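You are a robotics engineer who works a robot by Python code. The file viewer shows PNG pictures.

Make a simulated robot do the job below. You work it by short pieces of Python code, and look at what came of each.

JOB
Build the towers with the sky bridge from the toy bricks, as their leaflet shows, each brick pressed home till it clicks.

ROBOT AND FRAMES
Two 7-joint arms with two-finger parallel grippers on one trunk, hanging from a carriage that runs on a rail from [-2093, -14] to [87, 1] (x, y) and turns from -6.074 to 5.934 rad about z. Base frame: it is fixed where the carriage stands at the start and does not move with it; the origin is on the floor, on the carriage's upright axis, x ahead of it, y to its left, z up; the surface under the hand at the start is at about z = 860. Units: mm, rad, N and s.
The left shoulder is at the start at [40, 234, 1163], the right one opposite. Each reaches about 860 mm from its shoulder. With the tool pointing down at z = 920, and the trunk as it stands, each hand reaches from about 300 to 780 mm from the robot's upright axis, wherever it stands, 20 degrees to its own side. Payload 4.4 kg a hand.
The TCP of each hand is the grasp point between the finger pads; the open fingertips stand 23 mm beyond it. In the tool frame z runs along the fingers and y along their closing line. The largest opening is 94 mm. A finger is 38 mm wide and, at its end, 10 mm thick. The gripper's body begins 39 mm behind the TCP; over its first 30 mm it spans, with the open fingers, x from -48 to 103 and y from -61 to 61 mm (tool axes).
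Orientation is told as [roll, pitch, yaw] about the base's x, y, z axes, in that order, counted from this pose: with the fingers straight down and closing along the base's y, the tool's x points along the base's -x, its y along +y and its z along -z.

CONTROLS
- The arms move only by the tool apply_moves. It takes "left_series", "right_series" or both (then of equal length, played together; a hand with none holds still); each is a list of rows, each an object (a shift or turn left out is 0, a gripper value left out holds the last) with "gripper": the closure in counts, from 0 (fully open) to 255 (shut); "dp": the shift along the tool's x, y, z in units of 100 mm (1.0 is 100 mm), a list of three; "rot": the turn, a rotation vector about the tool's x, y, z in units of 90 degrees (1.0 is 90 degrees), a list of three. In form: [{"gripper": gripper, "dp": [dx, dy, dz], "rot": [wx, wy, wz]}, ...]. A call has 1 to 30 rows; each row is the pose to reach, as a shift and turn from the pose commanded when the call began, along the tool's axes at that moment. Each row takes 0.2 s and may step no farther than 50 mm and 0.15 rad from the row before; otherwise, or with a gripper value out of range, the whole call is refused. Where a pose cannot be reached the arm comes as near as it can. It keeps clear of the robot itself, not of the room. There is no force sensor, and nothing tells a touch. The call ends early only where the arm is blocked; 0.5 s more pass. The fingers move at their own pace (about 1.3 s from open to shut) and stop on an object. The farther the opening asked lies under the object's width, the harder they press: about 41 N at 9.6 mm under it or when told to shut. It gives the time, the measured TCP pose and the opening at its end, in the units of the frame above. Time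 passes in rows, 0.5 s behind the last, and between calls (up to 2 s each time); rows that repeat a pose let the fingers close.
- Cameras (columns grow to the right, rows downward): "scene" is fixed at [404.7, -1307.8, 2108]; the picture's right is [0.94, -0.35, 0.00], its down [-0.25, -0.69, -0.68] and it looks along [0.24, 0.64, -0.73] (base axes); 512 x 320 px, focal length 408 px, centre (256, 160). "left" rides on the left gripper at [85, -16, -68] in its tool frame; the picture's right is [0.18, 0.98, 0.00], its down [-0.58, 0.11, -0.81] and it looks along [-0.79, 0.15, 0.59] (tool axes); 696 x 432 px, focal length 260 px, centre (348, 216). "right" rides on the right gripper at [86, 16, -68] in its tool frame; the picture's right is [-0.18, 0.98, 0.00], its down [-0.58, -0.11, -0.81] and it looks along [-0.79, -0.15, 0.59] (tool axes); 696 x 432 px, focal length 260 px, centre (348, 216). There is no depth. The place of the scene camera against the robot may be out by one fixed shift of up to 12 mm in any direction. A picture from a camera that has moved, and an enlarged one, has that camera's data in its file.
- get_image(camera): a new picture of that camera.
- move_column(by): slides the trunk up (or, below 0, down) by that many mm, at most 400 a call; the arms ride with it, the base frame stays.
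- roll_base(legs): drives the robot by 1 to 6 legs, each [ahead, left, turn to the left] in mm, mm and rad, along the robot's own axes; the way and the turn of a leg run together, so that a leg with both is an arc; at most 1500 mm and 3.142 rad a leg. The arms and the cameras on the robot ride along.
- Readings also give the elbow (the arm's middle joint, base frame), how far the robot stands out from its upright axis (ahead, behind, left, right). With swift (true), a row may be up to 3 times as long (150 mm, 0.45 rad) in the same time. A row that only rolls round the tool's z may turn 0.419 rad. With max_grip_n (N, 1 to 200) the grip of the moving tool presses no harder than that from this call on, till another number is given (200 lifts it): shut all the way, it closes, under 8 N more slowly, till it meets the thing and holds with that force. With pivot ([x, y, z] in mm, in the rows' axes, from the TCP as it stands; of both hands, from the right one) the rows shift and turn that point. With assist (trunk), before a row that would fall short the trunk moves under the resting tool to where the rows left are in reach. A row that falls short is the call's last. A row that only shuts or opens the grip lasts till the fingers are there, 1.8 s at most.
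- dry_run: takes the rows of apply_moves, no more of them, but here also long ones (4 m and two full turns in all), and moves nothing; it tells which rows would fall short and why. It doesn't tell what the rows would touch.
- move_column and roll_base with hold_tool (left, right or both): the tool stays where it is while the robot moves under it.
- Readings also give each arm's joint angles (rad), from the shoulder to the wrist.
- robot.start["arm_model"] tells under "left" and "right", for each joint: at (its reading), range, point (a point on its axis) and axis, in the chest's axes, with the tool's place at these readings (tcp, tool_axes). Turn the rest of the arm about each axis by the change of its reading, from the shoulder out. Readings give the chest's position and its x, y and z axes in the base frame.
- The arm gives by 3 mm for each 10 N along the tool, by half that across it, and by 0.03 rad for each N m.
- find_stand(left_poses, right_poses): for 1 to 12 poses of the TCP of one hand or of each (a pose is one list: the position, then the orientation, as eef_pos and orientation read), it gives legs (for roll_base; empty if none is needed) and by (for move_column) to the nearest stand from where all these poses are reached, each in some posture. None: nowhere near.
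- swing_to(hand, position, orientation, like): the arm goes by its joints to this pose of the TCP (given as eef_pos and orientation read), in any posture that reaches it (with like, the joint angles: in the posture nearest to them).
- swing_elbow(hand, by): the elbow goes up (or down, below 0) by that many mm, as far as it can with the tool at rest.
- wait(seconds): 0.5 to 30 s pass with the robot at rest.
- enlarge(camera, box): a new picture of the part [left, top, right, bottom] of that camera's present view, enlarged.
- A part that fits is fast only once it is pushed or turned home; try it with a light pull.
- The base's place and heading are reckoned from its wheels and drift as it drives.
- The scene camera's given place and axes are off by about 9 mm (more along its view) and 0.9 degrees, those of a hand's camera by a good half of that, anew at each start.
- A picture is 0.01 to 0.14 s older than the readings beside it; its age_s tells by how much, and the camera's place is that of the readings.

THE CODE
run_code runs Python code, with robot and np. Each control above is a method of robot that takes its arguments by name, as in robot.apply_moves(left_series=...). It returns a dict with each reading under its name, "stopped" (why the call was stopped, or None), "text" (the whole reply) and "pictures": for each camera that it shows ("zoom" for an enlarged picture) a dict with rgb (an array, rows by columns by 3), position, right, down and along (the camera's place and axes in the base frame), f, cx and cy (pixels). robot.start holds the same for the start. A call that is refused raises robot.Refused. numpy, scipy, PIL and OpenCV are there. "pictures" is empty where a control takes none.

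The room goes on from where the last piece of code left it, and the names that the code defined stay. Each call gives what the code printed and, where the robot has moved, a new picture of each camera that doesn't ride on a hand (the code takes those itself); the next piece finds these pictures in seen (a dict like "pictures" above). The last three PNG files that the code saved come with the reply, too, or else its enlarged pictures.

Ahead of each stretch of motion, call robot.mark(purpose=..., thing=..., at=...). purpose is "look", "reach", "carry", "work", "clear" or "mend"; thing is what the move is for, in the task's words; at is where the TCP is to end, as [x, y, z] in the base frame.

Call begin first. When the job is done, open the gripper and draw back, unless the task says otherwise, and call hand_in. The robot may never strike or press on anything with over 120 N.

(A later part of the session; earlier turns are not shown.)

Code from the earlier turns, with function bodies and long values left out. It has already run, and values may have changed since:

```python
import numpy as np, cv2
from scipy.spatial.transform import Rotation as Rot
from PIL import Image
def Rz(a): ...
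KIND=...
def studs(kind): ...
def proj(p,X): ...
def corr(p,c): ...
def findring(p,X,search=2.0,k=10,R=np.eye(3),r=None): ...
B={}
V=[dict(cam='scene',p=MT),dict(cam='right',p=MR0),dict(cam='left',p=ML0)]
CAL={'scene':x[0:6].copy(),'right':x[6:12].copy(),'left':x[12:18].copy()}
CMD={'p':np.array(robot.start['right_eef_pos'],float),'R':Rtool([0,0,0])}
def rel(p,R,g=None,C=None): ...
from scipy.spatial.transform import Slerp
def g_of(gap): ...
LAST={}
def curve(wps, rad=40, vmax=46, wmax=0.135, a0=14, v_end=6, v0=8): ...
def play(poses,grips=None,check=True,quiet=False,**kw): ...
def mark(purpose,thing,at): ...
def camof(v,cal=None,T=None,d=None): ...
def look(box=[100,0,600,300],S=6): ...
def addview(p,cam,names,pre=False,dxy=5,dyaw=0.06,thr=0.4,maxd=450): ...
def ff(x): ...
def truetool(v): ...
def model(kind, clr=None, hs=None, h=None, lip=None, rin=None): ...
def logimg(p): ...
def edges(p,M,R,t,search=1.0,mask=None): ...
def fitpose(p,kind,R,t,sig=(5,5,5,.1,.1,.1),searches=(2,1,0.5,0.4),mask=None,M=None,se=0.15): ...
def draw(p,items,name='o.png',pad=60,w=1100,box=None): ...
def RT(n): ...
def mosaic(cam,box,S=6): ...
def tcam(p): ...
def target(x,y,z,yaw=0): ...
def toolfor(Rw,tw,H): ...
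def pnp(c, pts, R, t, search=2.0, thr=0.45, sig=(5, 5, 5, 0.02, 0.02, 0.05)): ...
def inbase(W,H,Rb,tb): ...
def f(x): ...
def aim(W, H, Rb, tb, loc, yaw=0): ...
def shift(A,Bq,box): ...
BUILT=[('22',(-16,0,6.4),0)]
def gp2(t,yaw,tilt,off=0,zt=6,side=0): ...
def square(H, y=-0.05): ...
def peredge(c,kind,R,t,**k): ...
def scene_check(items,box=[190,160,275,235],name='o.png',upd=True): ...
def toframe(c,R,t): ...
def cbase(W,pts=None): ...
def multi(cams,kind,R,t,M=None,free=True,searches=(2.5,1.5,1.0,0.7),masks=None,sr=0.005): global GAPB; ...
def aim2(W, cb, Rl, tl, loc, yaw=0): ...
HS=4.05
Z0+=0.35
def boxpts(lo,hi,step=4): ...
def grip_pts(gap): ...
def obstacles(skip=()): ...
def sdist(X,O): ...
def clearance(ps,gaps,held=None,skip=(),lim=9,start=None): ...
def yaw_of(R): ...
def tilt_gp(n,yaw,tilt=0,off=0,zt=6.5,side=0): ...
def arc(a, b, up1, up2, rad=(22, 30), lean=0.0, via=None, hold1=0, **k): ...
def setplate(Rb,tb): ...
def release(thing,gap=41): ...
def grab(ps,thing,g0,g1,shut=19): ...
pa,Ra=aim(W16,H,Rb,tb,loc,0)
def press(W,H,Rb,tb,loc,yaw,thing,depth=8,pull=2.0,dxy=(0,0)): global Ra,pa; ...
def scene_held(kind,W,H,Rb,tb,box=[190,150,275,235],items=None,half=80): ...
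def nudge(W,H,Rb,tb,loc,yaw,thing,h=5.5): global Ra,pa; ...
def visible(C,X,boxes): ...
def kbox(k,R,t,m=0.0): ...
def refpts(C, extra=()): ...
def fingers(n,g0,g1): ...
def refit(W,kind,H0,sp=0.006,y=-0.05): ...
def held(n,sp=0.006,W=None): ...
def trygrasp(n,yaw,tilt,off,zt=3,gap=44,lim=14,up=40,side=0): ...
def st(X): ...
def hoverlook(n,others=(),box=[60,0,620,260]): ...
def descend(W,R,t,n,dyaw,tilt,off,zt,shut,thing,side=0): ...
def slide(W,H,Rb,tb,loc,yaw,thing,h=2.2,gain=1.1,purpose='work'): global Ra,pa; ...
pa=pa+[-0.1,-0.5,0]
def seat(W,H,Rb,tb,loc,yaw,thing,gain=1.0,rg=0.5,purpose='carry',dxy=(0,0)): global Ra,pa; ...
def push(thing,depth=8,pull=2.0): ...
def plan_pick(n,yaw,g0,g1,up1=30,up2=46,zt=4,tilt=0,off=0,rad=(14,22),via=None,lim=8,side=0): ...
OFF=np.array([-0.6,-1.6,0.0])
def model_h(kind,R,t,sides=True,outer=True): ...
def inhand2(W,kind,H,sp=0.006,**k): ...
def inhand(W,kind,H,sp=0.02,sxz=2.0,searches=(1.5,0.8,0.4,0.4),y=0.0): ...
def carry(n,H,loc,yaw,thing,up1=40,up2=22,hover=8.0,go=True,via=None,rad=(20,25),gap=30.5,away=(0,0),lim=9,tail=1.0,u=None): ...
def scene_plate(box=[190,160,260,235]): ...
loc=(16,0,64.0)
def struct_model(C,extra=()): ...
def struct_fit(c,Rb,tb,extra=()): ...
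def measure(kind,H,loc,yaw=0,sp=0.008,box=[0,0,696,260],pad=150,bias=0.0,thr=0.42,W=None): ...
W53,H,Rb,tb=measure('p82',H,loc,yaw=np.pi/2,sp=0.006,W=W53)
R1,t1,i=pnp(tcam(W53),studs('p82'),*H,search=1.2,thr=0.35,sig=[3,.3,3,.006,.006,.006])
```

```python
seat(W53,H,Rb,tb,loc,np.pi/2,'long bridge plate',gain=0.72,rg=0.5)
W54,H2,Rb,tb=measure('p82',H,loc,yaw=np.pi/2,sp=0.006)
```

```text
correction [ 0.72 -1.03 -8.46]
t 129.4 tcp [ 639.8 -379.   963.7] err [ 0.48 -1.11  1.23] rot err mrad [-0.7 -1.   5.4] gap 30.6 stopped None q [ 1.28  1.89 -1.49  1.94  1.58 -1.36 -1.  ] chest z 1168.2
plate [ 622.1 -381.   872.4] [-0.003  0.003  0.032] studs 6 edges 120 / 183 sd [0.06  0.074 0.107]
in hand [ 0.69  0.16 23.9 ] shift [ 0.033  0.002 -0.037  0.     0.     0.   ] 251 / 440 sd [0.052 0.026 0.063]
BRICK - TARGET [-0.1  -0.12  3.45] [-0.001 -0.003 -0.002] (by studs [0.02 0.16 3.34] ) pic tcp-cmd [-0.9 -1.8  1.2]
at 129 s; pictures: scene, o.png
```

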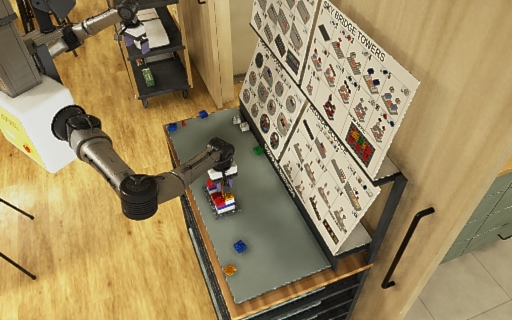

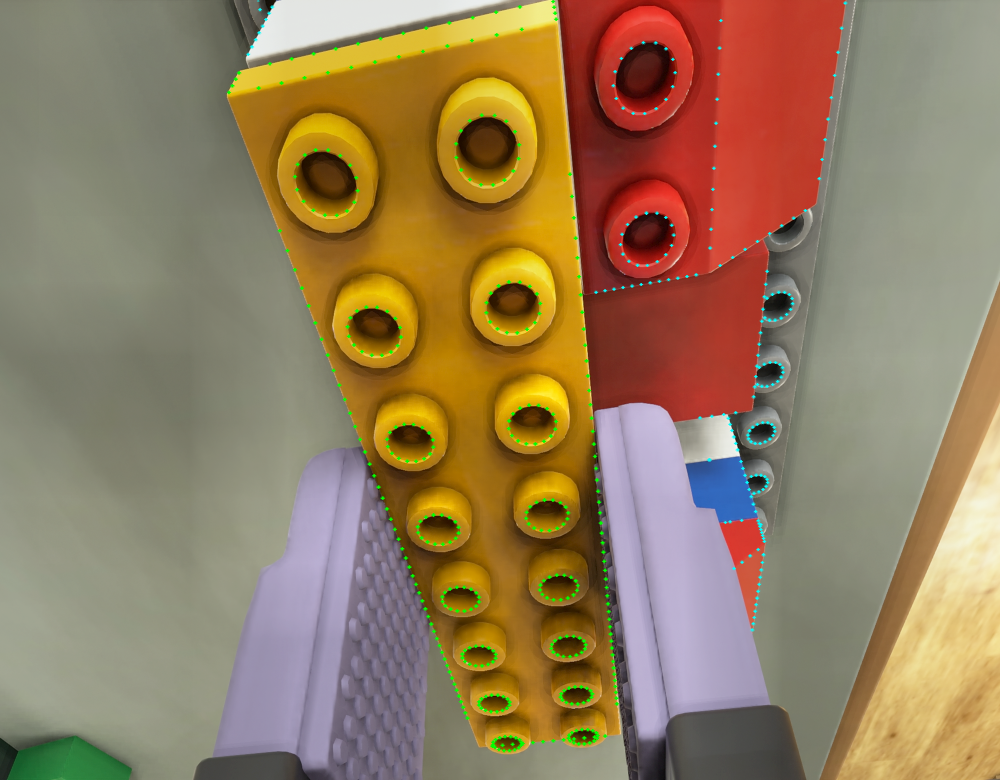

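```python
push('long bridge plate',depth=12.5,pull=2.8)
W55,H2,Rb,tb=measure('p82',H,loc,yaw=np.pi/2,sp=0.02)
print('while pulled',scene_plate())
```

```text
t 131.3 tcp [ 640.2 -380.1  962.2] err [ 0.88 -2.21 -0.87] rot err mrad [-0.7 -1.   5.4] gap 30.6 stopped None q [ 1.27  1.89 -1.48  1.94  1.58 -1.35 -1.  ] chest z 1167.9
plate [ 621.5 -381.6  874.8] [-0.006  0.007  0.032] studs 6 edges 135 / 185 sd [0.05  0.071 0.092]
in hand [ 0.6   0.14 23.98] shift [-0.064 -0.016  0.041  0.     0.     0.   ] 253 / 437 sd [0.054 0.026 0.065]
BRICK - TARGET [-0.04 -0.04 -0.09] [-0.004 -0.006 -0.002] (by studs [ 0.04  0.3  -0.22] ) pic tcp-cmd [-1.2 -2.3 -0.5]
while pulled (array([ 622.47, -378.35]), np.float64(0.03), 16)
at 131 s; pictures: scene, o.png
```

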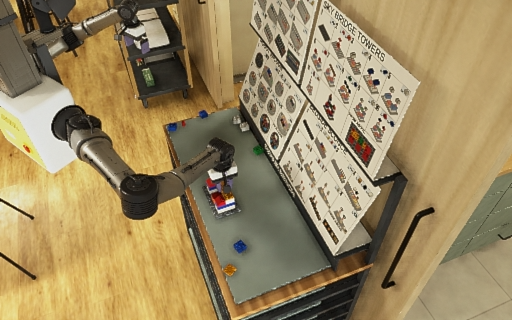

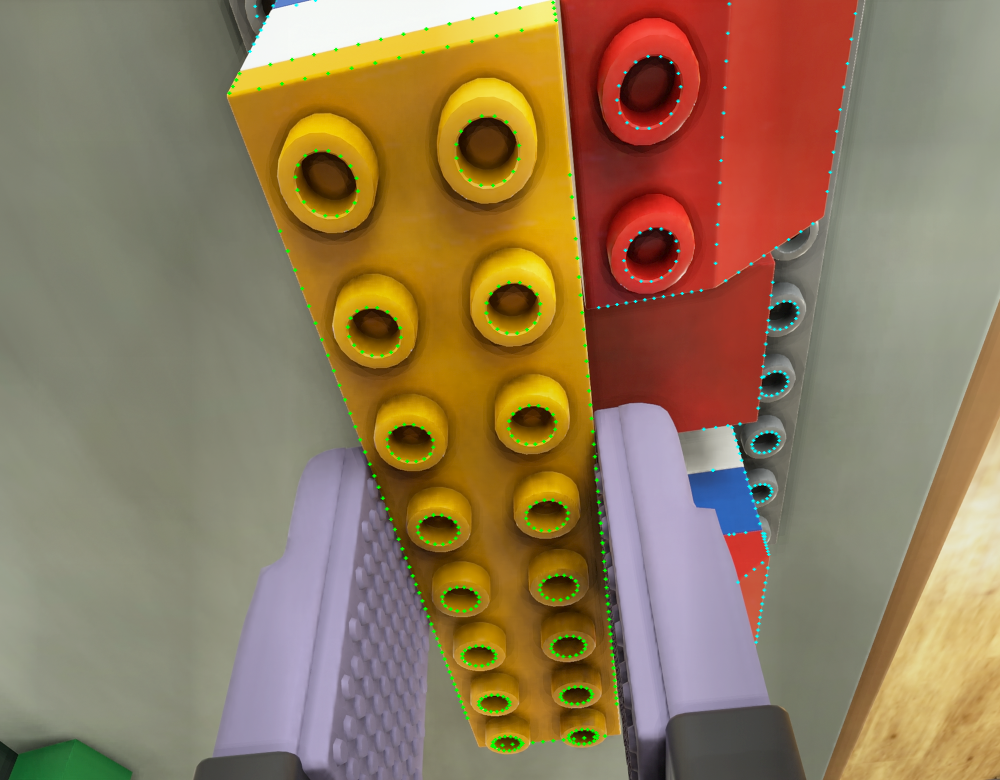

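```python
BUILT.append(('p82',loc,np.pi/2)); B['base']['pose']=np.array([622.0,-379.9,0.030])
for t,o in [(16,9),(18,9),(20,9),(20,11),(24,9),(24,7),(28,7)]: trygrasp('green',B['green']['pose'][2],t,o,zt=2,gap=40,lim=14)
for t,o in [(16,7),(18,8),(20,8)]: trygrasp('white3',B['white3']['pose'][2],t,o,zt=2,gap=40,lim=14)
for t,o in [(6,4),(8,4),(10,3)]: trygrasp('white4',B['white4']['pose'][2],t,o,zt=2,gap=40,lim=14)
```

```text
green tilt 16 off 9 every row is in reach rows 3 clearances {('finger', 'strip'): (4.5, 0.3), ('finger', 'leaflet'): (12.6, 0.3), ('body', 'leaflet'): (9.2, 3), ('finger', 'mat'): (2.0, 3), ('body', 'strip'): (11.5, 3)}
green tilt 18 off 9 every row is in reach rows 3 clearances {('finger', 'strip'): (4.7, 0.3), ('finger', 'leaflet'): (12.8, 0.3), ('finger', 'mat'): (2.0, 3), ('body', 'leaflet'): (12.3, 3), ('body', 'strip'): (13.7, 3)}
green tilt 20 off 9 every row is in reach rows 3 clearances {('finger', 'strip'): (4.9, 0.3), ('finger', 'leaflet'): (13.0, 0.3), ('finger', 'mat'): (2.0, 3)}
green tilt 20 off 11 every row is in reach rows 3 clearances {('finger', 'strip'): (6.9, 3), ('finger', 'mat'): (2.0, 3)}
green tilt 24 off 9 every row is in reach rows 3 clearances {('finger', 'strip'): (5.4, 0.3), ('finger', 'leaflet'): (13.0, 0.3), ('finger', 'mat'): (2.0, 3)}
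green tilt 24 off 7 every row is in reach rows 3 clearances {('finger', 'strip'): (3.5, 3), ('finger', 'leaflet'): (11.3, 0.3), ('finger', 'mat'): (2.0, 3)}
green tilt 28 off 7 every row is in reach rows 3 clearances {('finger', 'strip'): (4.0, 0.3), ('finger', 'leaflet'): (11.2, 0.3), ('finger', 'mat'): (2.0, 3)}
white3 tilt 16 off 7 every row is in reach rows 3 clearances {('finger', 'strip'): (7.2, 3), ('finger', 'white4'): (7.1, 3), ('finger', 'white4 studs'): (8.9, 3), ('body', 'leaflet'): (10.5, 3), ('finger', 'mat'): (2.0, 3)}
white3 tilt 18 off 8 every row is in reach rows 3 clearances {('finger', 'strip'): (8.3, 0.3), ('finger', 'white4'): (7.1, 3), ('finger', 'white4 studs'): (9.1, 3), ('finger', 'mat'): (2.0, 3)}
white3 tilt 20 off 8 every row is in reach rows 3 clearances {('finger', 'strip'): (8.6, 3), ('finger', 'white4'): (7.1, 3), ('finger', 'white4 studs'): (9.2, 3), ('finger', 'mat'): (2.0, 3)}
white4 tilt 6 off 4 every row is in reach rows 3 clearances {('body', 'leaflet'): (6.3, 3), ('finger', 'white3'): (8.4, 3), ('finger', 'white3 studs'): (8.7, 3), ('finger', 'mat'): (2.0, 3), ('body', 'strip'): (12.0, 3)}
white4 tilt 8 off 4 every row is in reach rows 3 clearances {('finger', 'white3'): (8.7, 2.3), ('finger', 'white3 studs'): (9.2, 3), ('body', 'leaflet'): (9.4, 3), ('finger', 'mat'): (2.0, 3)}
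white4 tilt 10 off 3 every row is in reach rows 3 clearances {('finger', 'white3'): (8.6, 2.3), ('finger', 'white3 studs'): (9.7, 3), ('finger', 'mat'): (2.0, 3), ('body', 'leaflet'): (11.6, 3)}
at 131 s; pictures: scene
```

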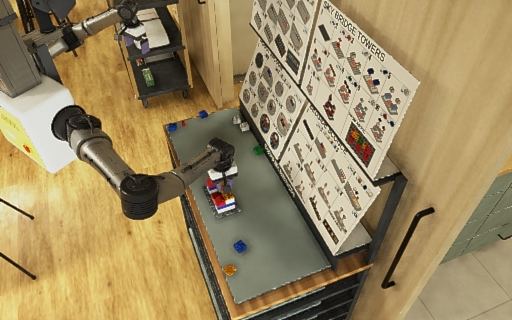

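```python
def plan_hover(n,yaw,tilt,off,zt,g0,g1,up1,hov=(-6,0,30),top=(-30,0,45),via=None,lim=12):
    pg,Rg=tilt_gp(n,yaw,tilt,off,zt); ph=pg-OFF+hov
    w=[(pa,Ra),(pa+[0,0,up1],Ra)]
    if via is not None: w.append((np.asarray(via,float),Slerp([0,1],Rot.from_matrix(np.array([Ra,Rg])))(0.55).as_matrix()))
    w+=[(ph+top,Rg),(ph,Rg)]
    ps=curve(w,rad=[10]+([60] if via is not None else [])+[30],v_end=5)
    clearance(ps,fingers(len(ps),g0,g1),start=(pa,Ra),lim=lim); print(robot.dry_run(right_series=[rel(*p) for p in ps[:30]])['text']); return ps,pg
ps,pg=plan_hover('green',B['green']['pose'][2],16,9.5,2,40,41,up1=32)
release('long bridge plate',40)
mark('reach','green 2x2 brick',pg)
play(ps,[g_of(g) for g in fingers(len(ps),40,41)])
W56,R,t=hoverlook('green',box=[0,0,696,300])
cs=scene_check(BUILT[8:],box=[190,150,275,235],name='o2.png')
```

```text
rows 15 clearances {('finger', 'built10'): (3.5, 0.3), ('finger', 'built10 studs'): (6.4, 0.3), ('finger', 'strip'): (10.9, 15)}
every row is in reach
t 135.5 tcp [ 822.9 -204.8  933.7] err [ 0.53 -1.07  1.27] rot err mrad [-1.  -0.   6.2] gap 39.7 stopped None q [ 1.23  1.32 -1.38  1.54  1.35 -1.2   0.55] chest z 1170.0
green seen [ 844.  -203.   872.7] [-0.    -0.002  0.254] 88 / 117 map [ 843.091 -201.307    0.257] pic tcp-cmd [ 0.2 -1.5  1. ]
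plate [ 621.652 -379.391  873.082] 0.0308 17 0.06
slope (-16, -48, 44.8) [[0.08, 0.13], [0.07, 0.23]]
slope (-16, 48, 44.8) [[0.06, -0.19], [0.19, 0.01]]
p82 (16, 0, 64.0) [[0.31, 0.07], [0.23, 0.01], [0.31, 0.06], [0.3, 0.15], [0.24, 0.02], [0.27, 0.13], [0.27, 0.07], [0.22, 0.01], [0.32, 0.06], [0.29, 0.13], [0.25, -0.04], [0.21, -0.06], [0.22, 0.24], [0.23, 0.2], [0.23, 0.11], [0.23, -0.07]]
at 136 s; pictures: scene, o.png, o2.png
```

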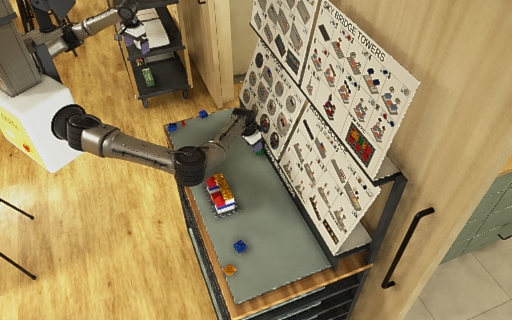

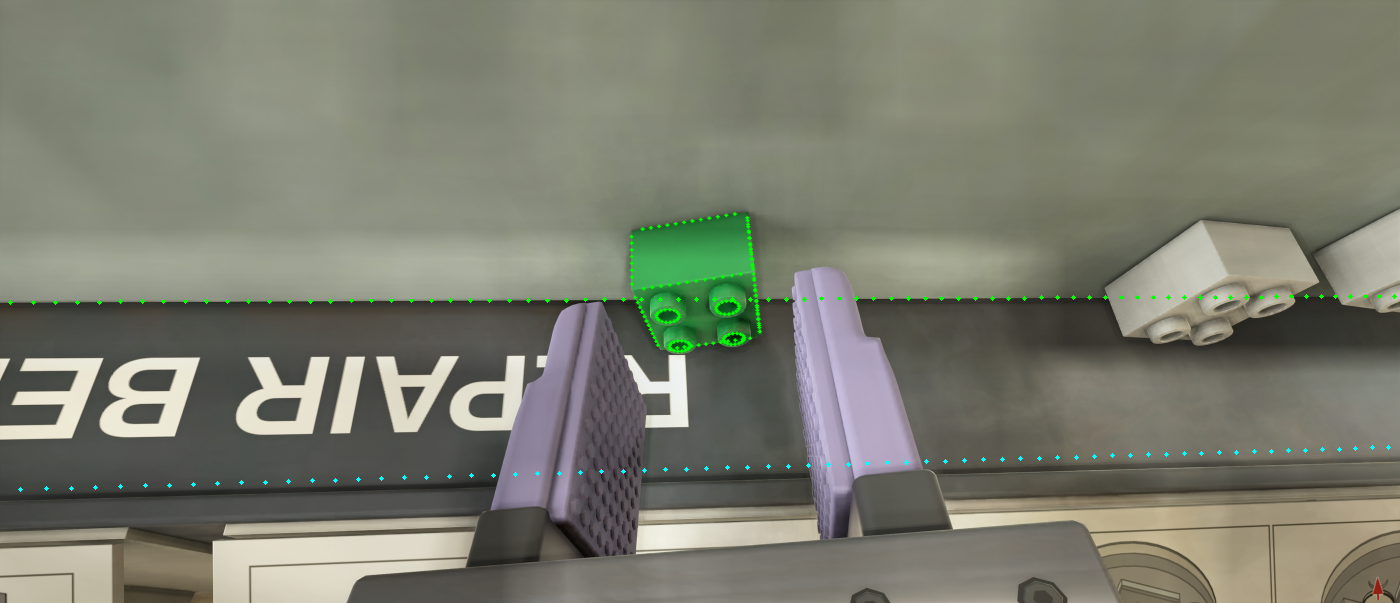

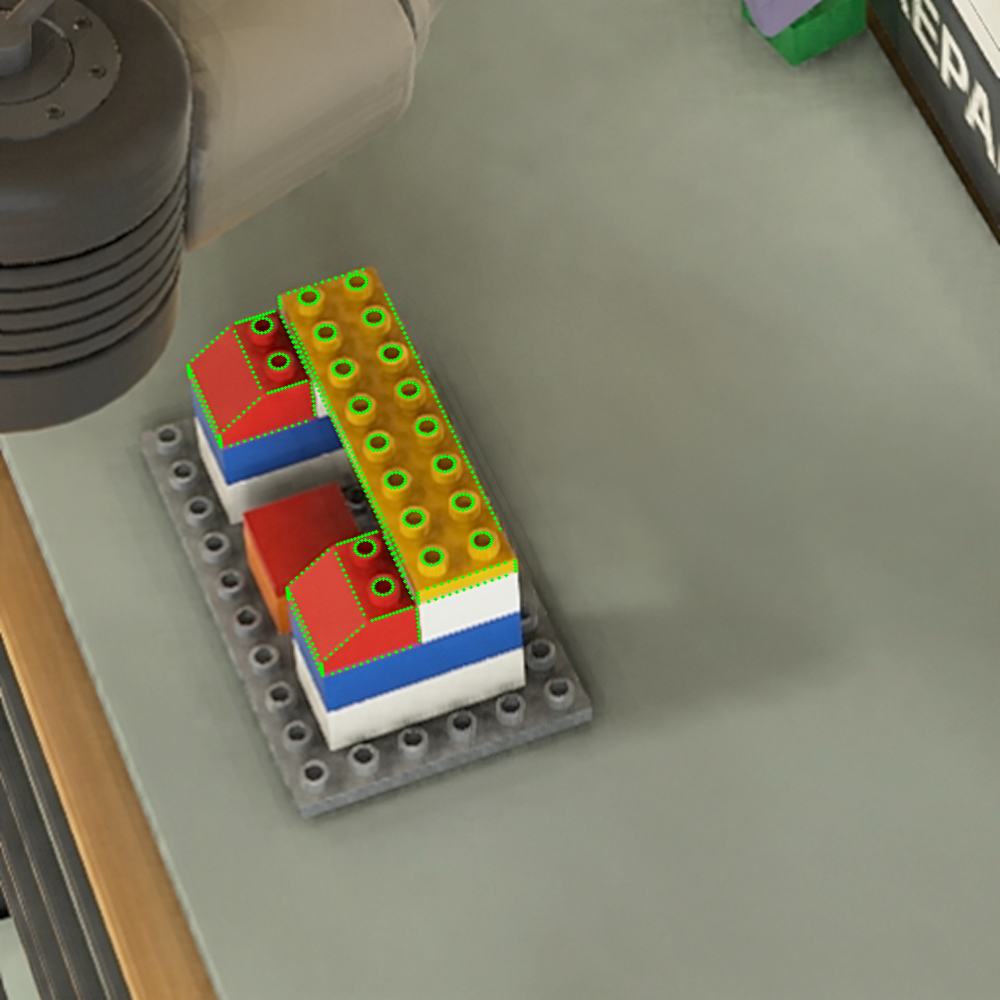

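```python
descend(W56,R,t,'green',0,16,9.5,2,19,'green 2x2 brick')
W57,H=held('green')
loc=(16,0,70.4)
ps=carry('green',H,loc,0,'green 2x2 brick',up1=80,up2=18,rad=(35,16),away=(-30,-6),go=False)
```

```text
step [  6.1  -1.7 -31.3]
t 137.2 tcp [ 828.3 -206.4  901.5] err [-0.21 -0.93  0.39] rot err mrad [2.5 3.5 4.7] gap 30.6 stopped None q [ 1.18  1.29 -1.39  1.48  1.34 -1.13  0.54] chest z 1170.0
expected [-7.8  -0.05 31.38] in hand [-7.51  0.06 32.78] 84 / 138 [ 0.018 -0.009 -0.07   0.    -0.002  0.   ]
studs only [-7.98  0.02 32.98] 4 0.018
tool [ 621.605 -379.5    973.038] [ 0.002 -0.272  0.029]
rows 14 clearances {('finger', 'strip'): (7.7, 0.3), ('finger', 'mat'): (4.7, 0.3), ('brick', 'strip'): (2.8, 0.3), ('brick', 'mat'): (2.4, 0.3), ('brick', 'built10 studs'): (3.9, 14), ('brick', 'built10'): (8.0, 14)}
at 137 s; pictures: scene, o2.png
```

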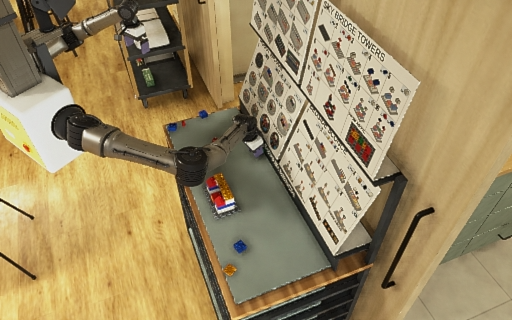

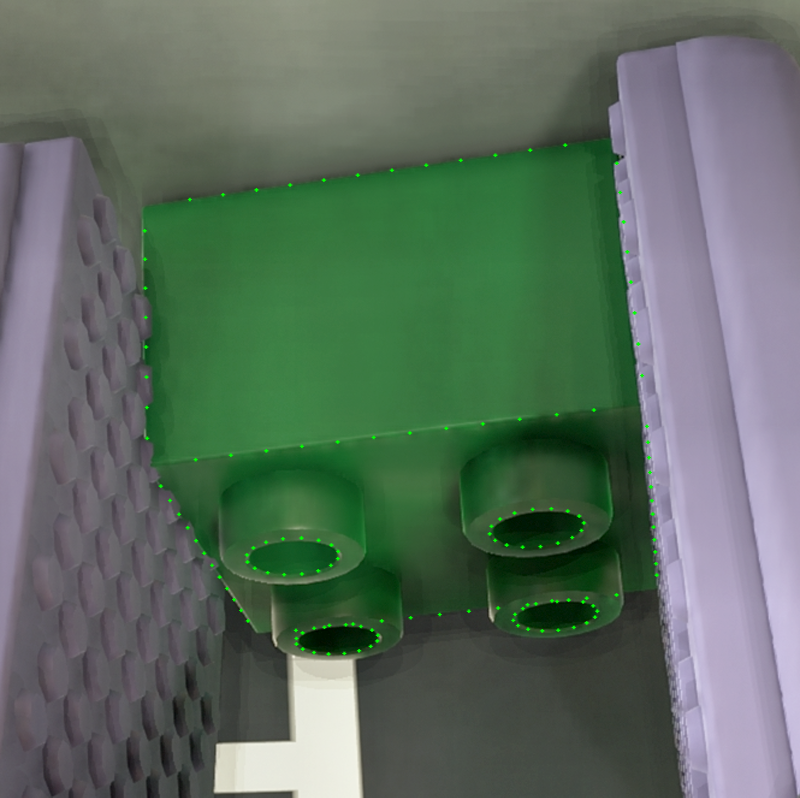

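```python
carry('green',H,loc,0,'green 2x2 brick',up1=80,up2=18,rad=(35,16),away=(-30,-6))
W58,H,Rb,tb=measure('22',H,loc)
out,d=scene_held('22',W58,H,Rb,tb,half=60)
```

```text
tool [ 621.605 -379.5    973.038] [ 0.002 -0.272  0.029]
rows 14 clearances {('finger', 'strip'): (7.7, 0.3), ('finger', 'mat'): (4.7, 0.3), ('brick', 'strip'): (2.8, 0.3), ('brick', 'mat'): (2.4, 0.3), ('brick', 'built10 studs'): (3.9, 14), ('brick', 'built10'): (8.0, 14)}
t 140.5 tcp [ 624.7 -379.3  981.2] err [ 2.5  -1.4   0.16] rot err mrad [ 2.6 -2.5  0.8] gap 30.5 stopped None q [ 1.32  2.04 -1.52  2.13  1.4  -1.14  0.67] chest z 1166.8
plate [ 622.7 -379.8  870.9] [0.002 0.001 0.033] studs 24 edges 668 / 1095 sd [0.028 0.017 0.026]
in hand [-6.79  0.16 32.11] shift [ 0.721  0.101 -0.676  0.     0.006  0.   ] 93 / 136 sd [0.226 0.057 0.101]
BRICK - TARGET [-0.09  1.44  9.09] [-0.     0.001 -0.003] (by studs [0.16 1.31 8.81] ) pic tcp-cmd [ 1.1 -0.8 -1.6]
scene plate [ 621.72 -379.43  873.08] 17 0.065
farther along the hand camera ray by [1.08]
at 140 s; pictures: scene, o.png, o2.png
```

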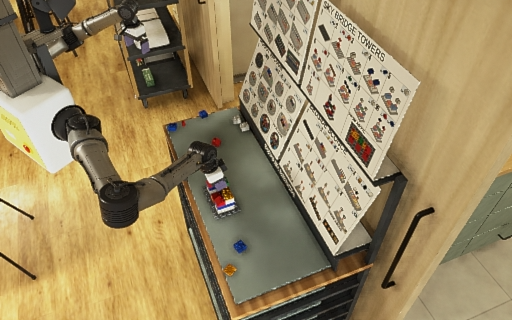

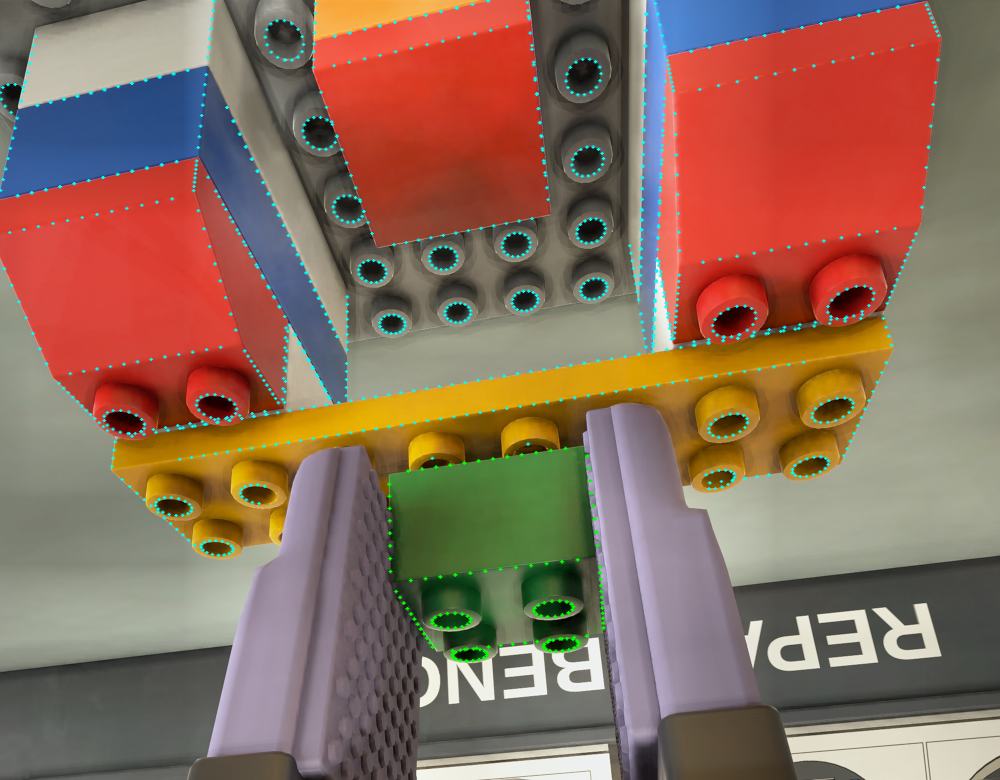

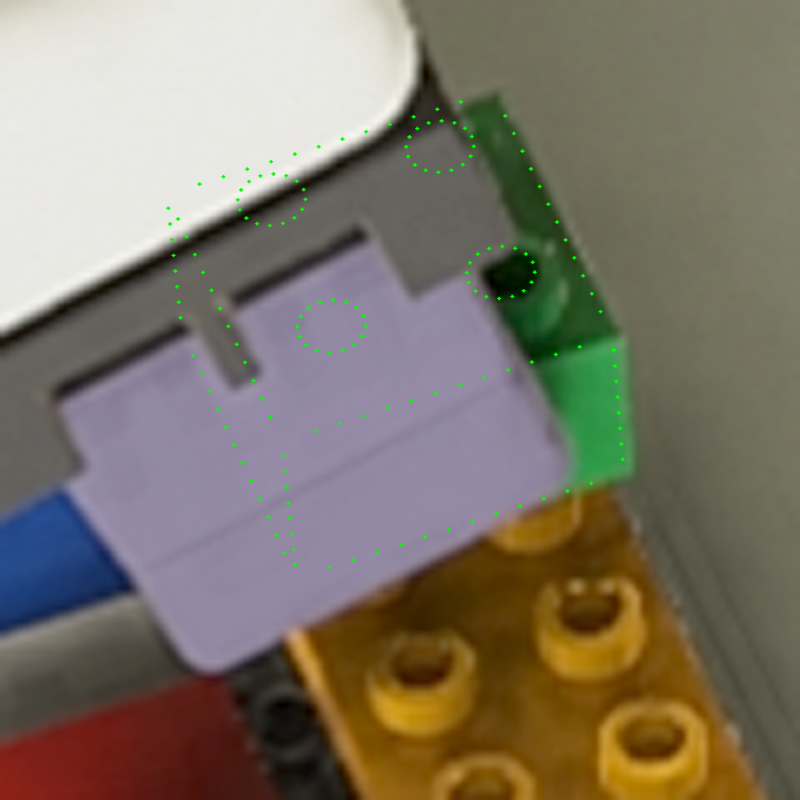

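```python
H=(H[0],np.array([-7.5,0.08,32.7])); print(inbase(W58,H,Rb,tb))
seat(W58,H,Rb,tb,loc,0,'green 2x2 brick',gain=0.85)
W59,H2,Rb,tb=measure('22',H,loc); print('with the first fit',inbase(W59,H,Rb,tb)[0]-loc)
```

```text
(array([16.759,  1.357, 79.114]), array([-0.   ,  0.001, -0.003]))
correction [-0.62 -1.2  -8.72]
t 141.5 tcp [ 623.2 -379.9  976.3] err [ 1.62 -0.8   1.78] rot err mrad [ 3.4 -4.1 -0.6] gap 30.5 stopped None q [ 1.31  2.04 -1.54  2.13  1.4  -1.12  0.67] chest z 1166.9
plate [ 621.  -379.5  872.4] [ 0.    -0.     0.034] studs 23 edges 691 / 1131 sd [0.026 0.016 0.023]
in hand [-6.82  0.14 32.16] shift [ 0.682  0.06  -0.54   0.     0.001  0.   ] 94 / 138 sd [0.241 0.057 0.107]
BRICK - TARGET [-0.36  0.05  3.74] [ 0.002  0.    -0.003] (by studs [-0.08 -0.06  3.42] ) pic tcp-cmd [-0.3 -0.6  1. ]
with the first fit [ 0.445 -0.013  3.405]
at 141 s; pictures: scene, o.png
```

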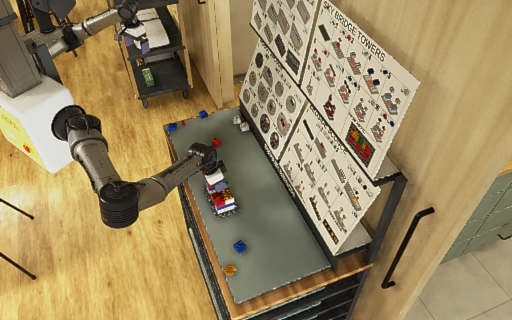

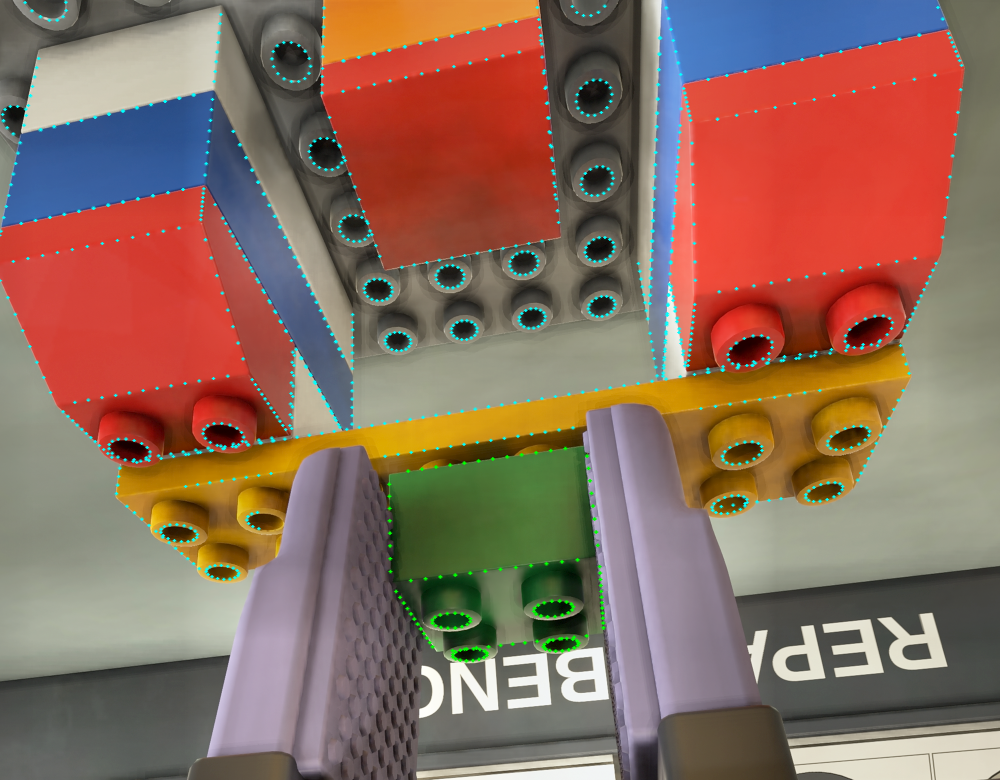

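```python
push('green 2x2 brick',depth=9,pull=2.8)
W60,H2,Rb,tb=measure('22',H,loc); print('while pulled',scene_plate())
```

```text
t 143.1 tcp [ 621.7 -380.2  974.9] err [ 0.12 -1.1  -0.22] rot err mrad [ 2.4 -2.1 -0.8] gap 30.5 stopped None q [ 1.3   2.05 -1.53  2.13  1.4  -1.11  0.67] chest z 1166.7
plate [ 620.2 -379.6  875.6] [0.    0.006 0.034] studs 24 edges 681 / 1102 sd [0.027 0.016 0.023]
in hand [-6.96  0.12 32.25] shift [ 0.544  0.042 -0.449  0.     0.001 -0.   ] 96 / 138 sd [0.211 0.056 0.097]
BRICK - TARGET [-0.21  0.03  0.45] [-0.    -0.003 -0.002] (by studs [ 0.11 -0.12  0.1 ] ) pic tcp-cmd [-0.6 -0.6  0.3]
while pulled (array([ 619.65, -378.44]), np.float64(0.0284), 16)
at 143 s; pictures: scene, o.png
```

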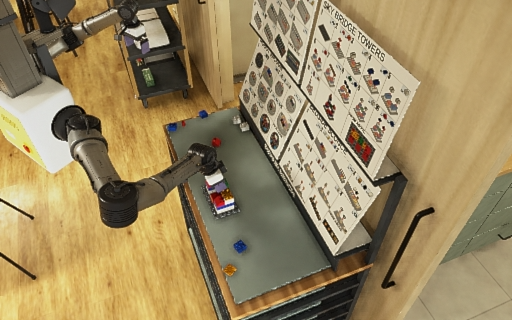

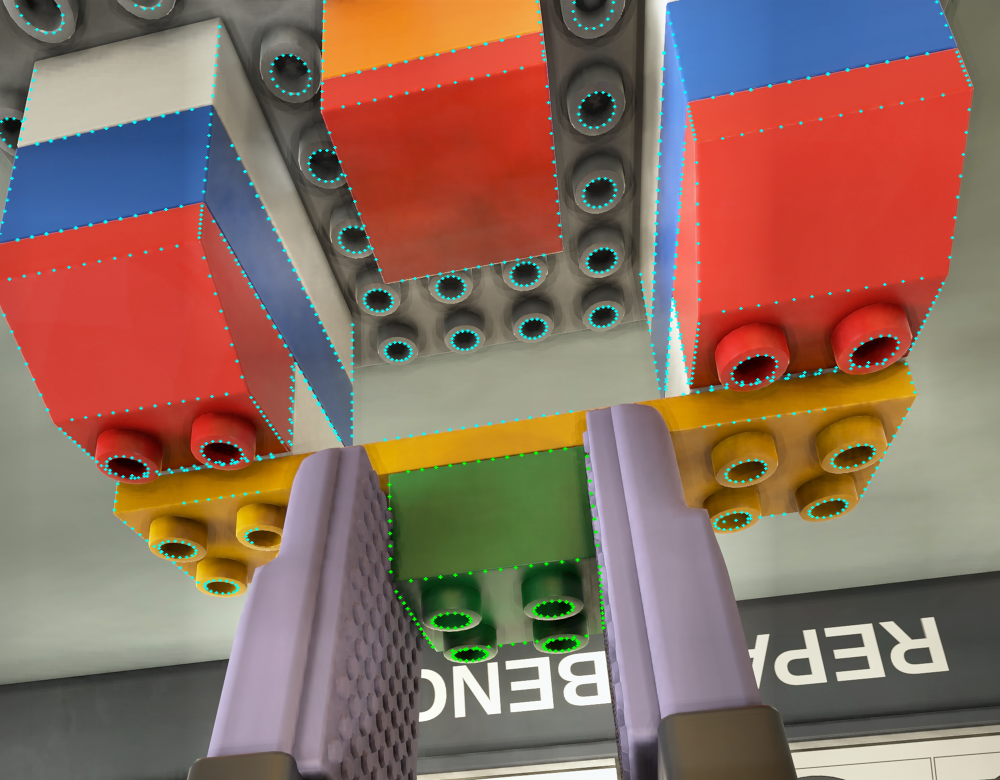

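```python
BUILT.append(('22',loc,0)); B['base']['pose']=np.array([620.3,-379.6,0.030]); OFF=np.array([-0.3,-0.9,0.2])
ps=plan_pick('blue1',B['blue1']['pose'][2],40,48,up1=44,up2=85,rad=(10,35),zt=7,lim=9)
release('green 2x2 brick',40)
grab(ps,'blue 2x2 brick',40,48)
W61,H=held('blue1')
cs=scene_check(BUILT[10:],box=[190,150,275,235])
loc=(16,-48,70.4)
ps=carry('blue1',H,loc,0,'blue 2x2 brick',up1=85,up2=18,rad=(35,16),go=False)
```

```text
rows 10 clearances {('finger', 'built10 studs'): (6.3, 0.3), ('finger', 'built11'): (4.0, 0.3), ('finger', 'built11 studs'): (6.9, 0.3), ('finger', 'blue1'): (8.4, 10), ('finger', 'mat'): (7.0, 10)}
every row is in reach
t 147.2 tcp [ 620.8 -602.8  902.8] err [ 1.11 -2.39 -0.08] rot err mrad [-3.  -4.   3.8] gap 30.4 stopped None q [ 1.32  1.98 -1.78  1.39  1.76 -1.15 -0.39] chest z 1166.4
expected [-0.   -0.05 30.  ] in hand [-0.58  0.13 30.38] 102 / 137 [ 0.005  0.001 -0.    -0.     0.     0.   ]
studs only [-1.29  0.11 31.  ] 4 0.024
plate [ 619.388 -380.268  873.082] 0.029 7 0.041
p82 (16, 0, 64.0) [[0.32, 0.23], [0.34, 0.21], [0.38, 0.22], [0.29, 0.23], [0.33, 0.32], [0.27, 0.23], [0.05, 0.37], [0.02, 0.14], [0.21, 0.21], [0.07, 0.21]]
22 (16, 0, 70.4) [[0.09, 0.26], [0.06, 0.25], [0.24, 0.29], [0.09, 0.36]]
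tool [ 636.121 -427.918  973.859] [-0.    -0.002  0.029]
rows 12 clearances {('brick', 'mat'): (4.1, 0.3), ('brick', 'built10 studs'): (3.9, 12), ('finger', 'built11'): (7.3, 12), ('brick', 'built10'): (8.0, 12)}
at 147 s; pictures: scene, o2.png, o.png
```

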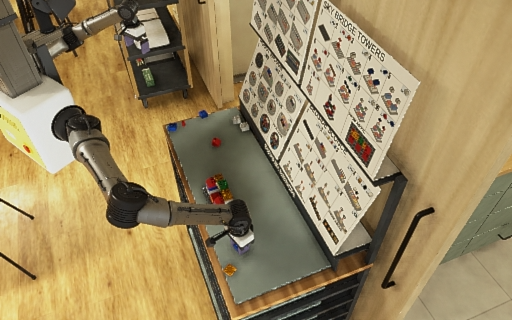

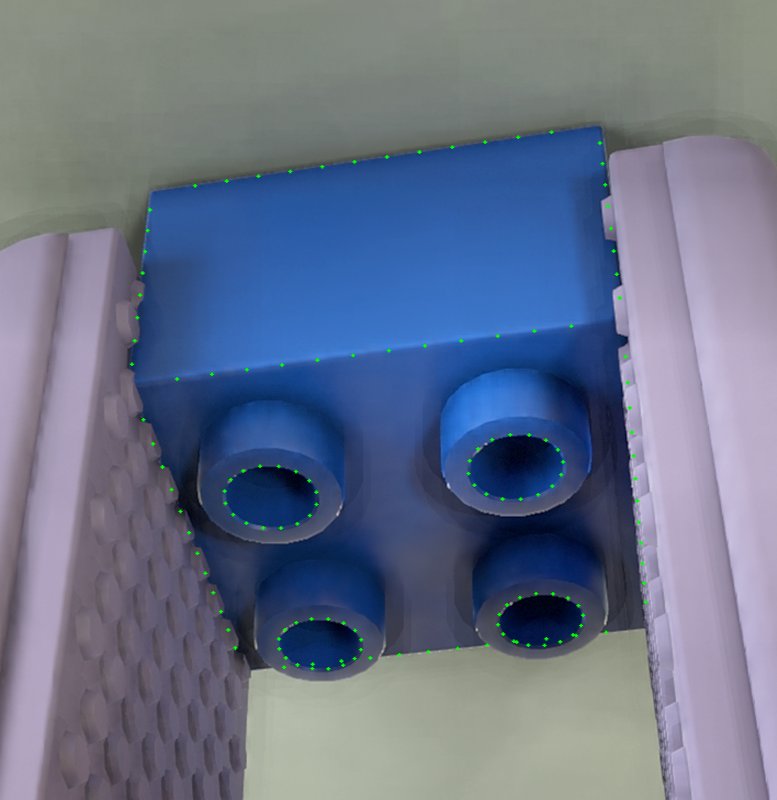

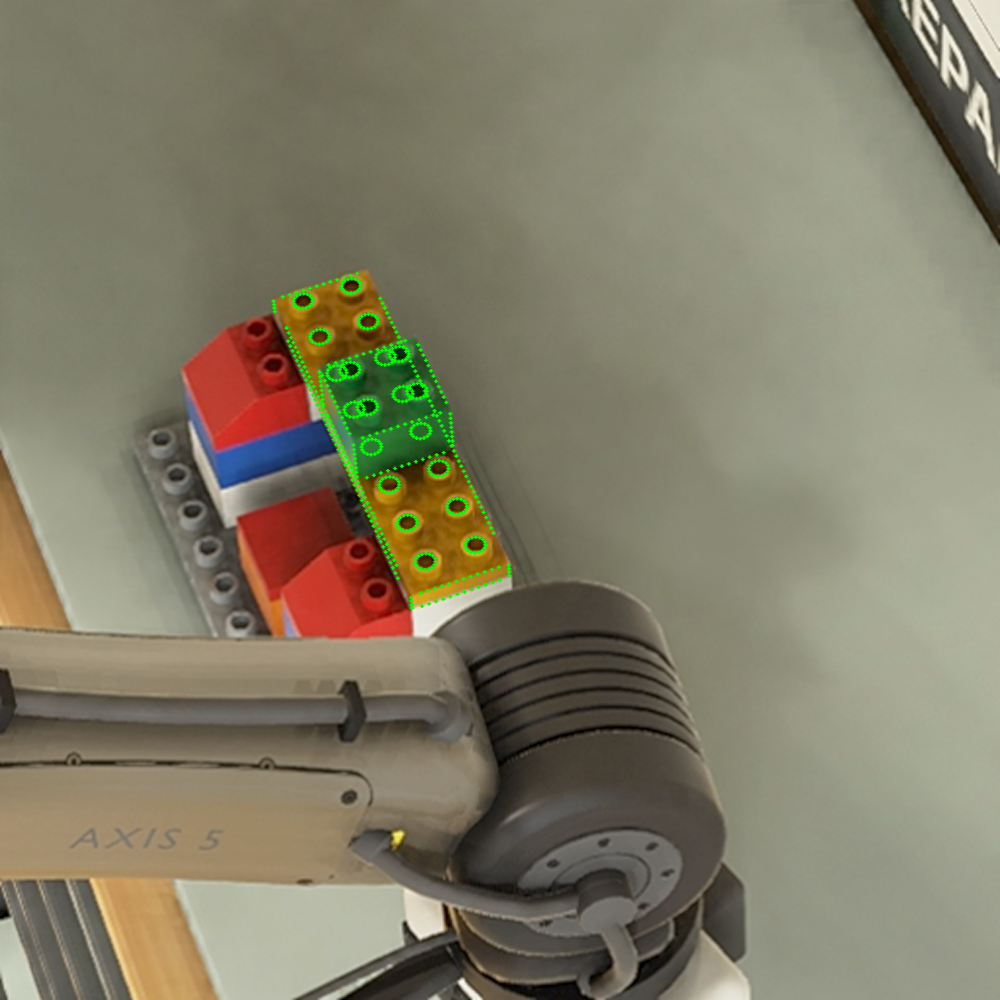

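```python
H0=H
carry('blue1',H,loc,0,'blue 2x2 brick',up1=85,up2=18,rad=(35,16))
W62,H,Rb,tb=measure('22',H,loc)
out,d=scene_held('22',W62,H,Rb,tb,half=60)
```

```text
tool [ 636.121 -427.918  973.859] [-0.    -0.002  0.029]
rows 12 clearances {('brick', 'mat'): (4.1, 0.3), ('brick', 'built10 studs'): (3.9, 12), ('finger', 'built11'): (7.3, 12), ('brick', 'built10'): (8.0, 12)}
t 149.7 tcp [ 636.  -429.4  981.9] err [-0.42 -2.38  0.24] rot err mrad [ 4.4 -0.5  2.6] gap 30.4 stopped None q [ 1.23  1.97 -1.44  1.86  1.65 -1.36  0.41] chest z 1166.5
plate [ 619.1 -381.3  872.5] [-0.002  0.004  0.031] studs 21 edges 608 / 917 sd [0.026 0.021 0.031]
in hand [-0.08  0.15 29.83] shift [ 0.508  0.027 -0.548  0.002  0.     0.   ] 95 / 137 sd [0.152 0.056 0.153]
BRICK - TARGET [-1.36 -0.63  8.21] [ 0.003 -0.002  0.002] (by studs [-1.15 -0.64  8.06] ) pic tcp-cmd [-0.9 -2.5 -0.7]
scene plate [ 619.4  -380.2   873.08] 17 0.051
farther along the hand camera ray by []
at 150 s; pictures: scene, o.png, o2.png
```

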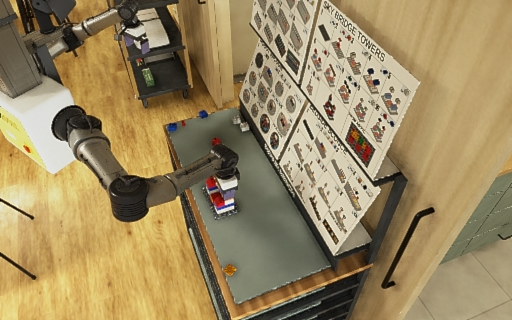

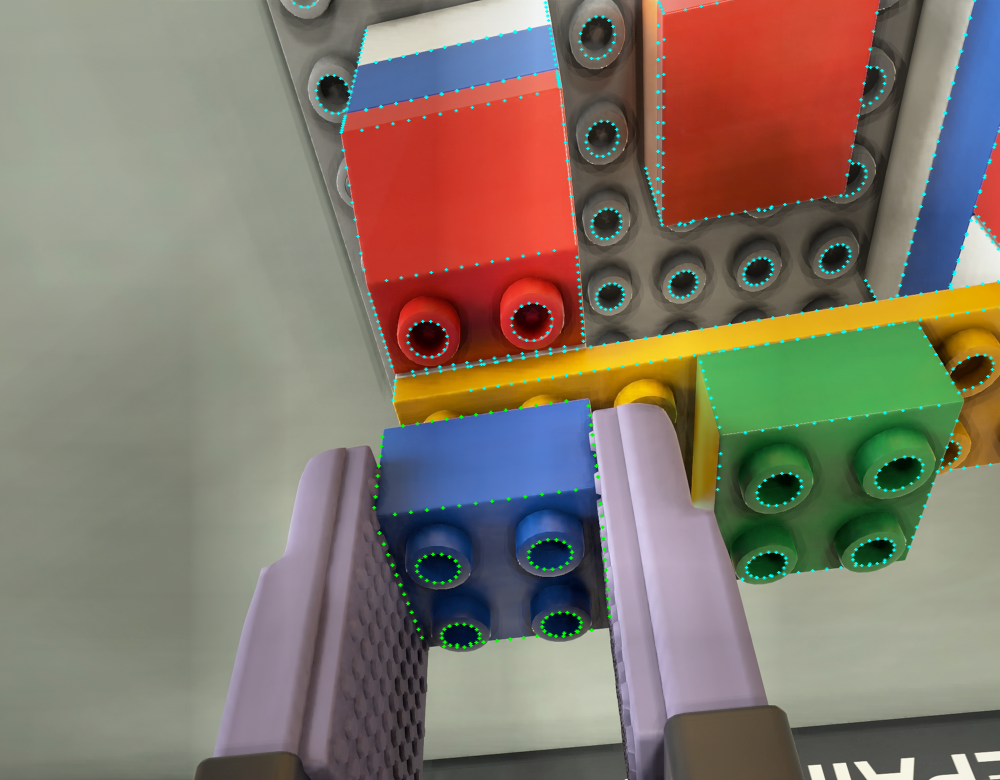

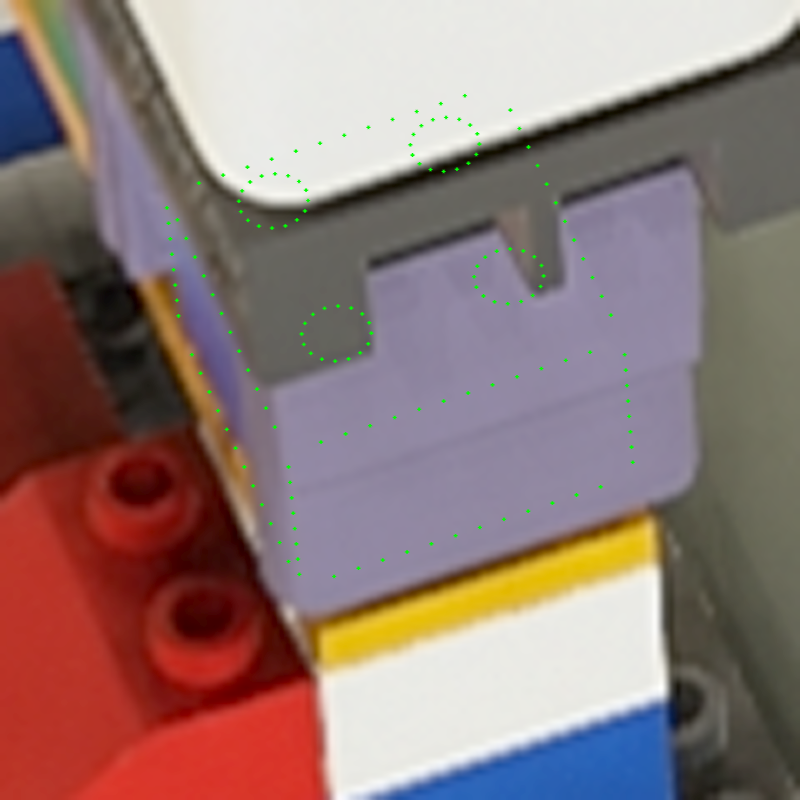

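```python
def mixH(Ha,Hb,w=0.5): return (Hb[0],Ha[1]*w+Hb[1]*(1-w))
H=mixH(H0,H,0.55); print(inbase(W62,H,Rb,tb)[0]-loc)
seat(W62,H,Rb,tb,loc,0,'blue 2x2 brick',gain=0.85)
W63,H2,Rb,tb=measure('22',H,loc); print('mixed',inbase(W63,H,Rb,tb)[0]-loc)
```

```text
[-1.078 -0.645  7.908]
correction [ 0.9   0.61 -7.91]
t 150.7 tcp [ 637.7 -428.8  977.2] err [ 0.38 -2.39  1.25] rot err mrad [ 4.  -2.6  5.5] gap 30.4 stopped None q [ 1.23  1.96 -1.45  1.86  1.64 -1.34  0.42] chest z 1166.5
plate [ 620.3 -381.2  872.9] [-0.001  0.001  0.033] studs 21 edges 604 / 909 sd [0.026 0.02  0.029]
in hand [-0.01  0.19 29.73] shift [ 0.342  0.049 -0.401 -0.    -0.001  0.001] 91 / 137 sd [0.145 0.056 0.146]
BRICK - TARGET [-0.24  0.01  3.61] [ 0.004 -0.004 -0.   ] (by studs [-0.02  0.01  3.47] ) pic tcp-cmd [ 0.2 -2.5  0.7]
mixed [ 0.104 -0.033  3.208]
at 151 s; pictures: scene, o.png
```

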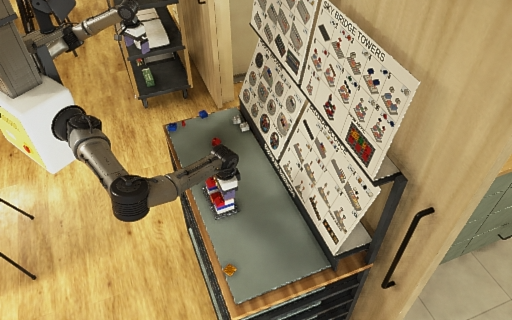

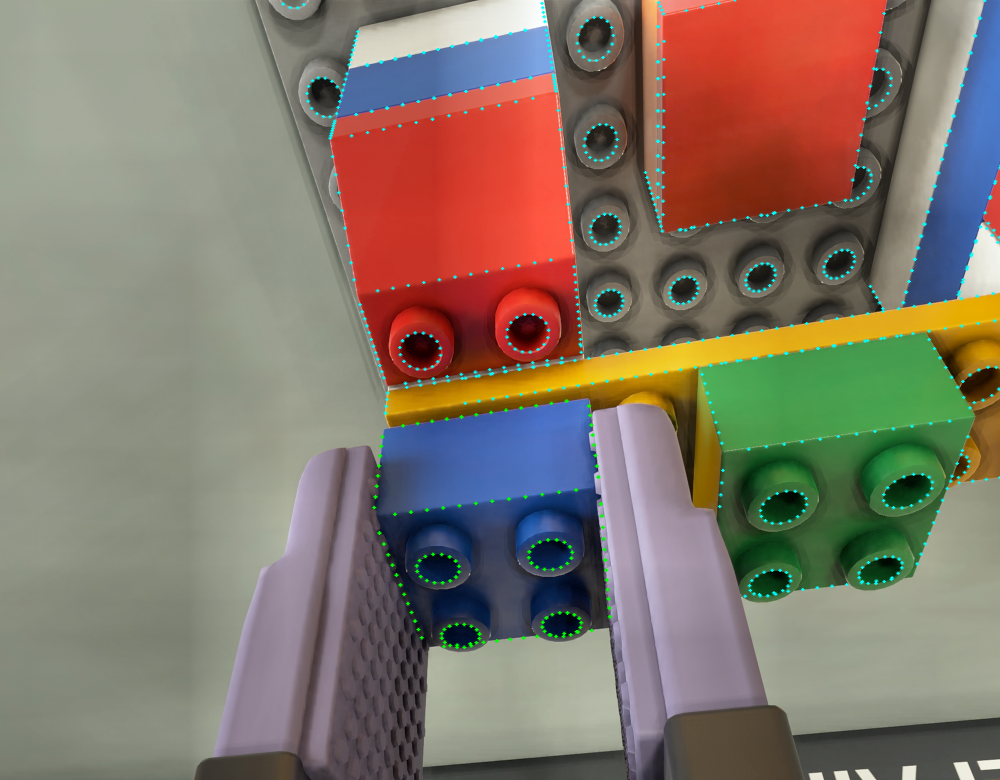

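```python
push('blue 2x2 brick',depth=9,pull=2.8)
W64,H2,Rb,tb=measure('22',H,loc); print('mixed',inbase(W64,H,Rb,tb)[0]-loc); print('while pulled',scene_plate())
BUILT.append(('22',loc,0)); B['base']['pose']=np.array([619.6,-380.3,0.030]); OFF=np.array([-0.5,-1.3,0.2])
# the round brick from the two cameras that saw it
c=camof(V[4]); Y,s=findring(c,[599.5,75,Z0+19.2+HS],search=5); print(Y,s)
c=camof(V[2]); Y2,s=findring(c,Y,search=3); print(Y2,s); B['round']['pose']=np.array([Y[0],Y[1],0.])
ps=plan_pick('blue3',B['blue3']['pose'][2],39,48,up1=46,up2=95,rad=(10,35),zt=7,lim=12)
```

```text
t 152.4 tcp [ 638.1 -427.4  975.8] err [ 0.78 -0.99 -0.75] rot err mrad [ 1.  -2.7  5.5] gap 30.4 stopped None q [ 1.26  1.96 -1.47  1.86  1.63 -1.36  0.42] chest z 1166.9
plate [ 618.6 -380.2  875.3] [-0.002 -0.002  0.032] studs 21 edges 622 / 913 sd [0.025 0.02  0.028]
in hand [-0.08  0.16 29.8 ] shift [ 0.273  0.021 -0.331  0.     0.    -0.   ] 90 / 137 sd [0.146 0.056 0.152]
BRICK - TARGET [-0.15 -0.01  0.23] [0.004 0.001 0.001] (by studs [-0.03 -0.07  0.18] ) pic tcp-cmd [-1.6 -1.4 -0.7]
mixed [ 0.124 -0.031 -0.102]
while pulled (array([ 618.99, -378.09]), np.float64(0.0341), 17)
None 0
None 0
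Traceback (most recent call last):
  File "code106", line 7, in <module>
    c=camof(V[2]); Y2,s=findring(c,Y,search=3); print(Y2,s); B['round']['pose']=np.array([Y[0],Y[1],0.])
                                                                                          ~^^^
TypeError: 'NoneType' object is not subscriptable
at 153 s; pictures: scene, o.png
```

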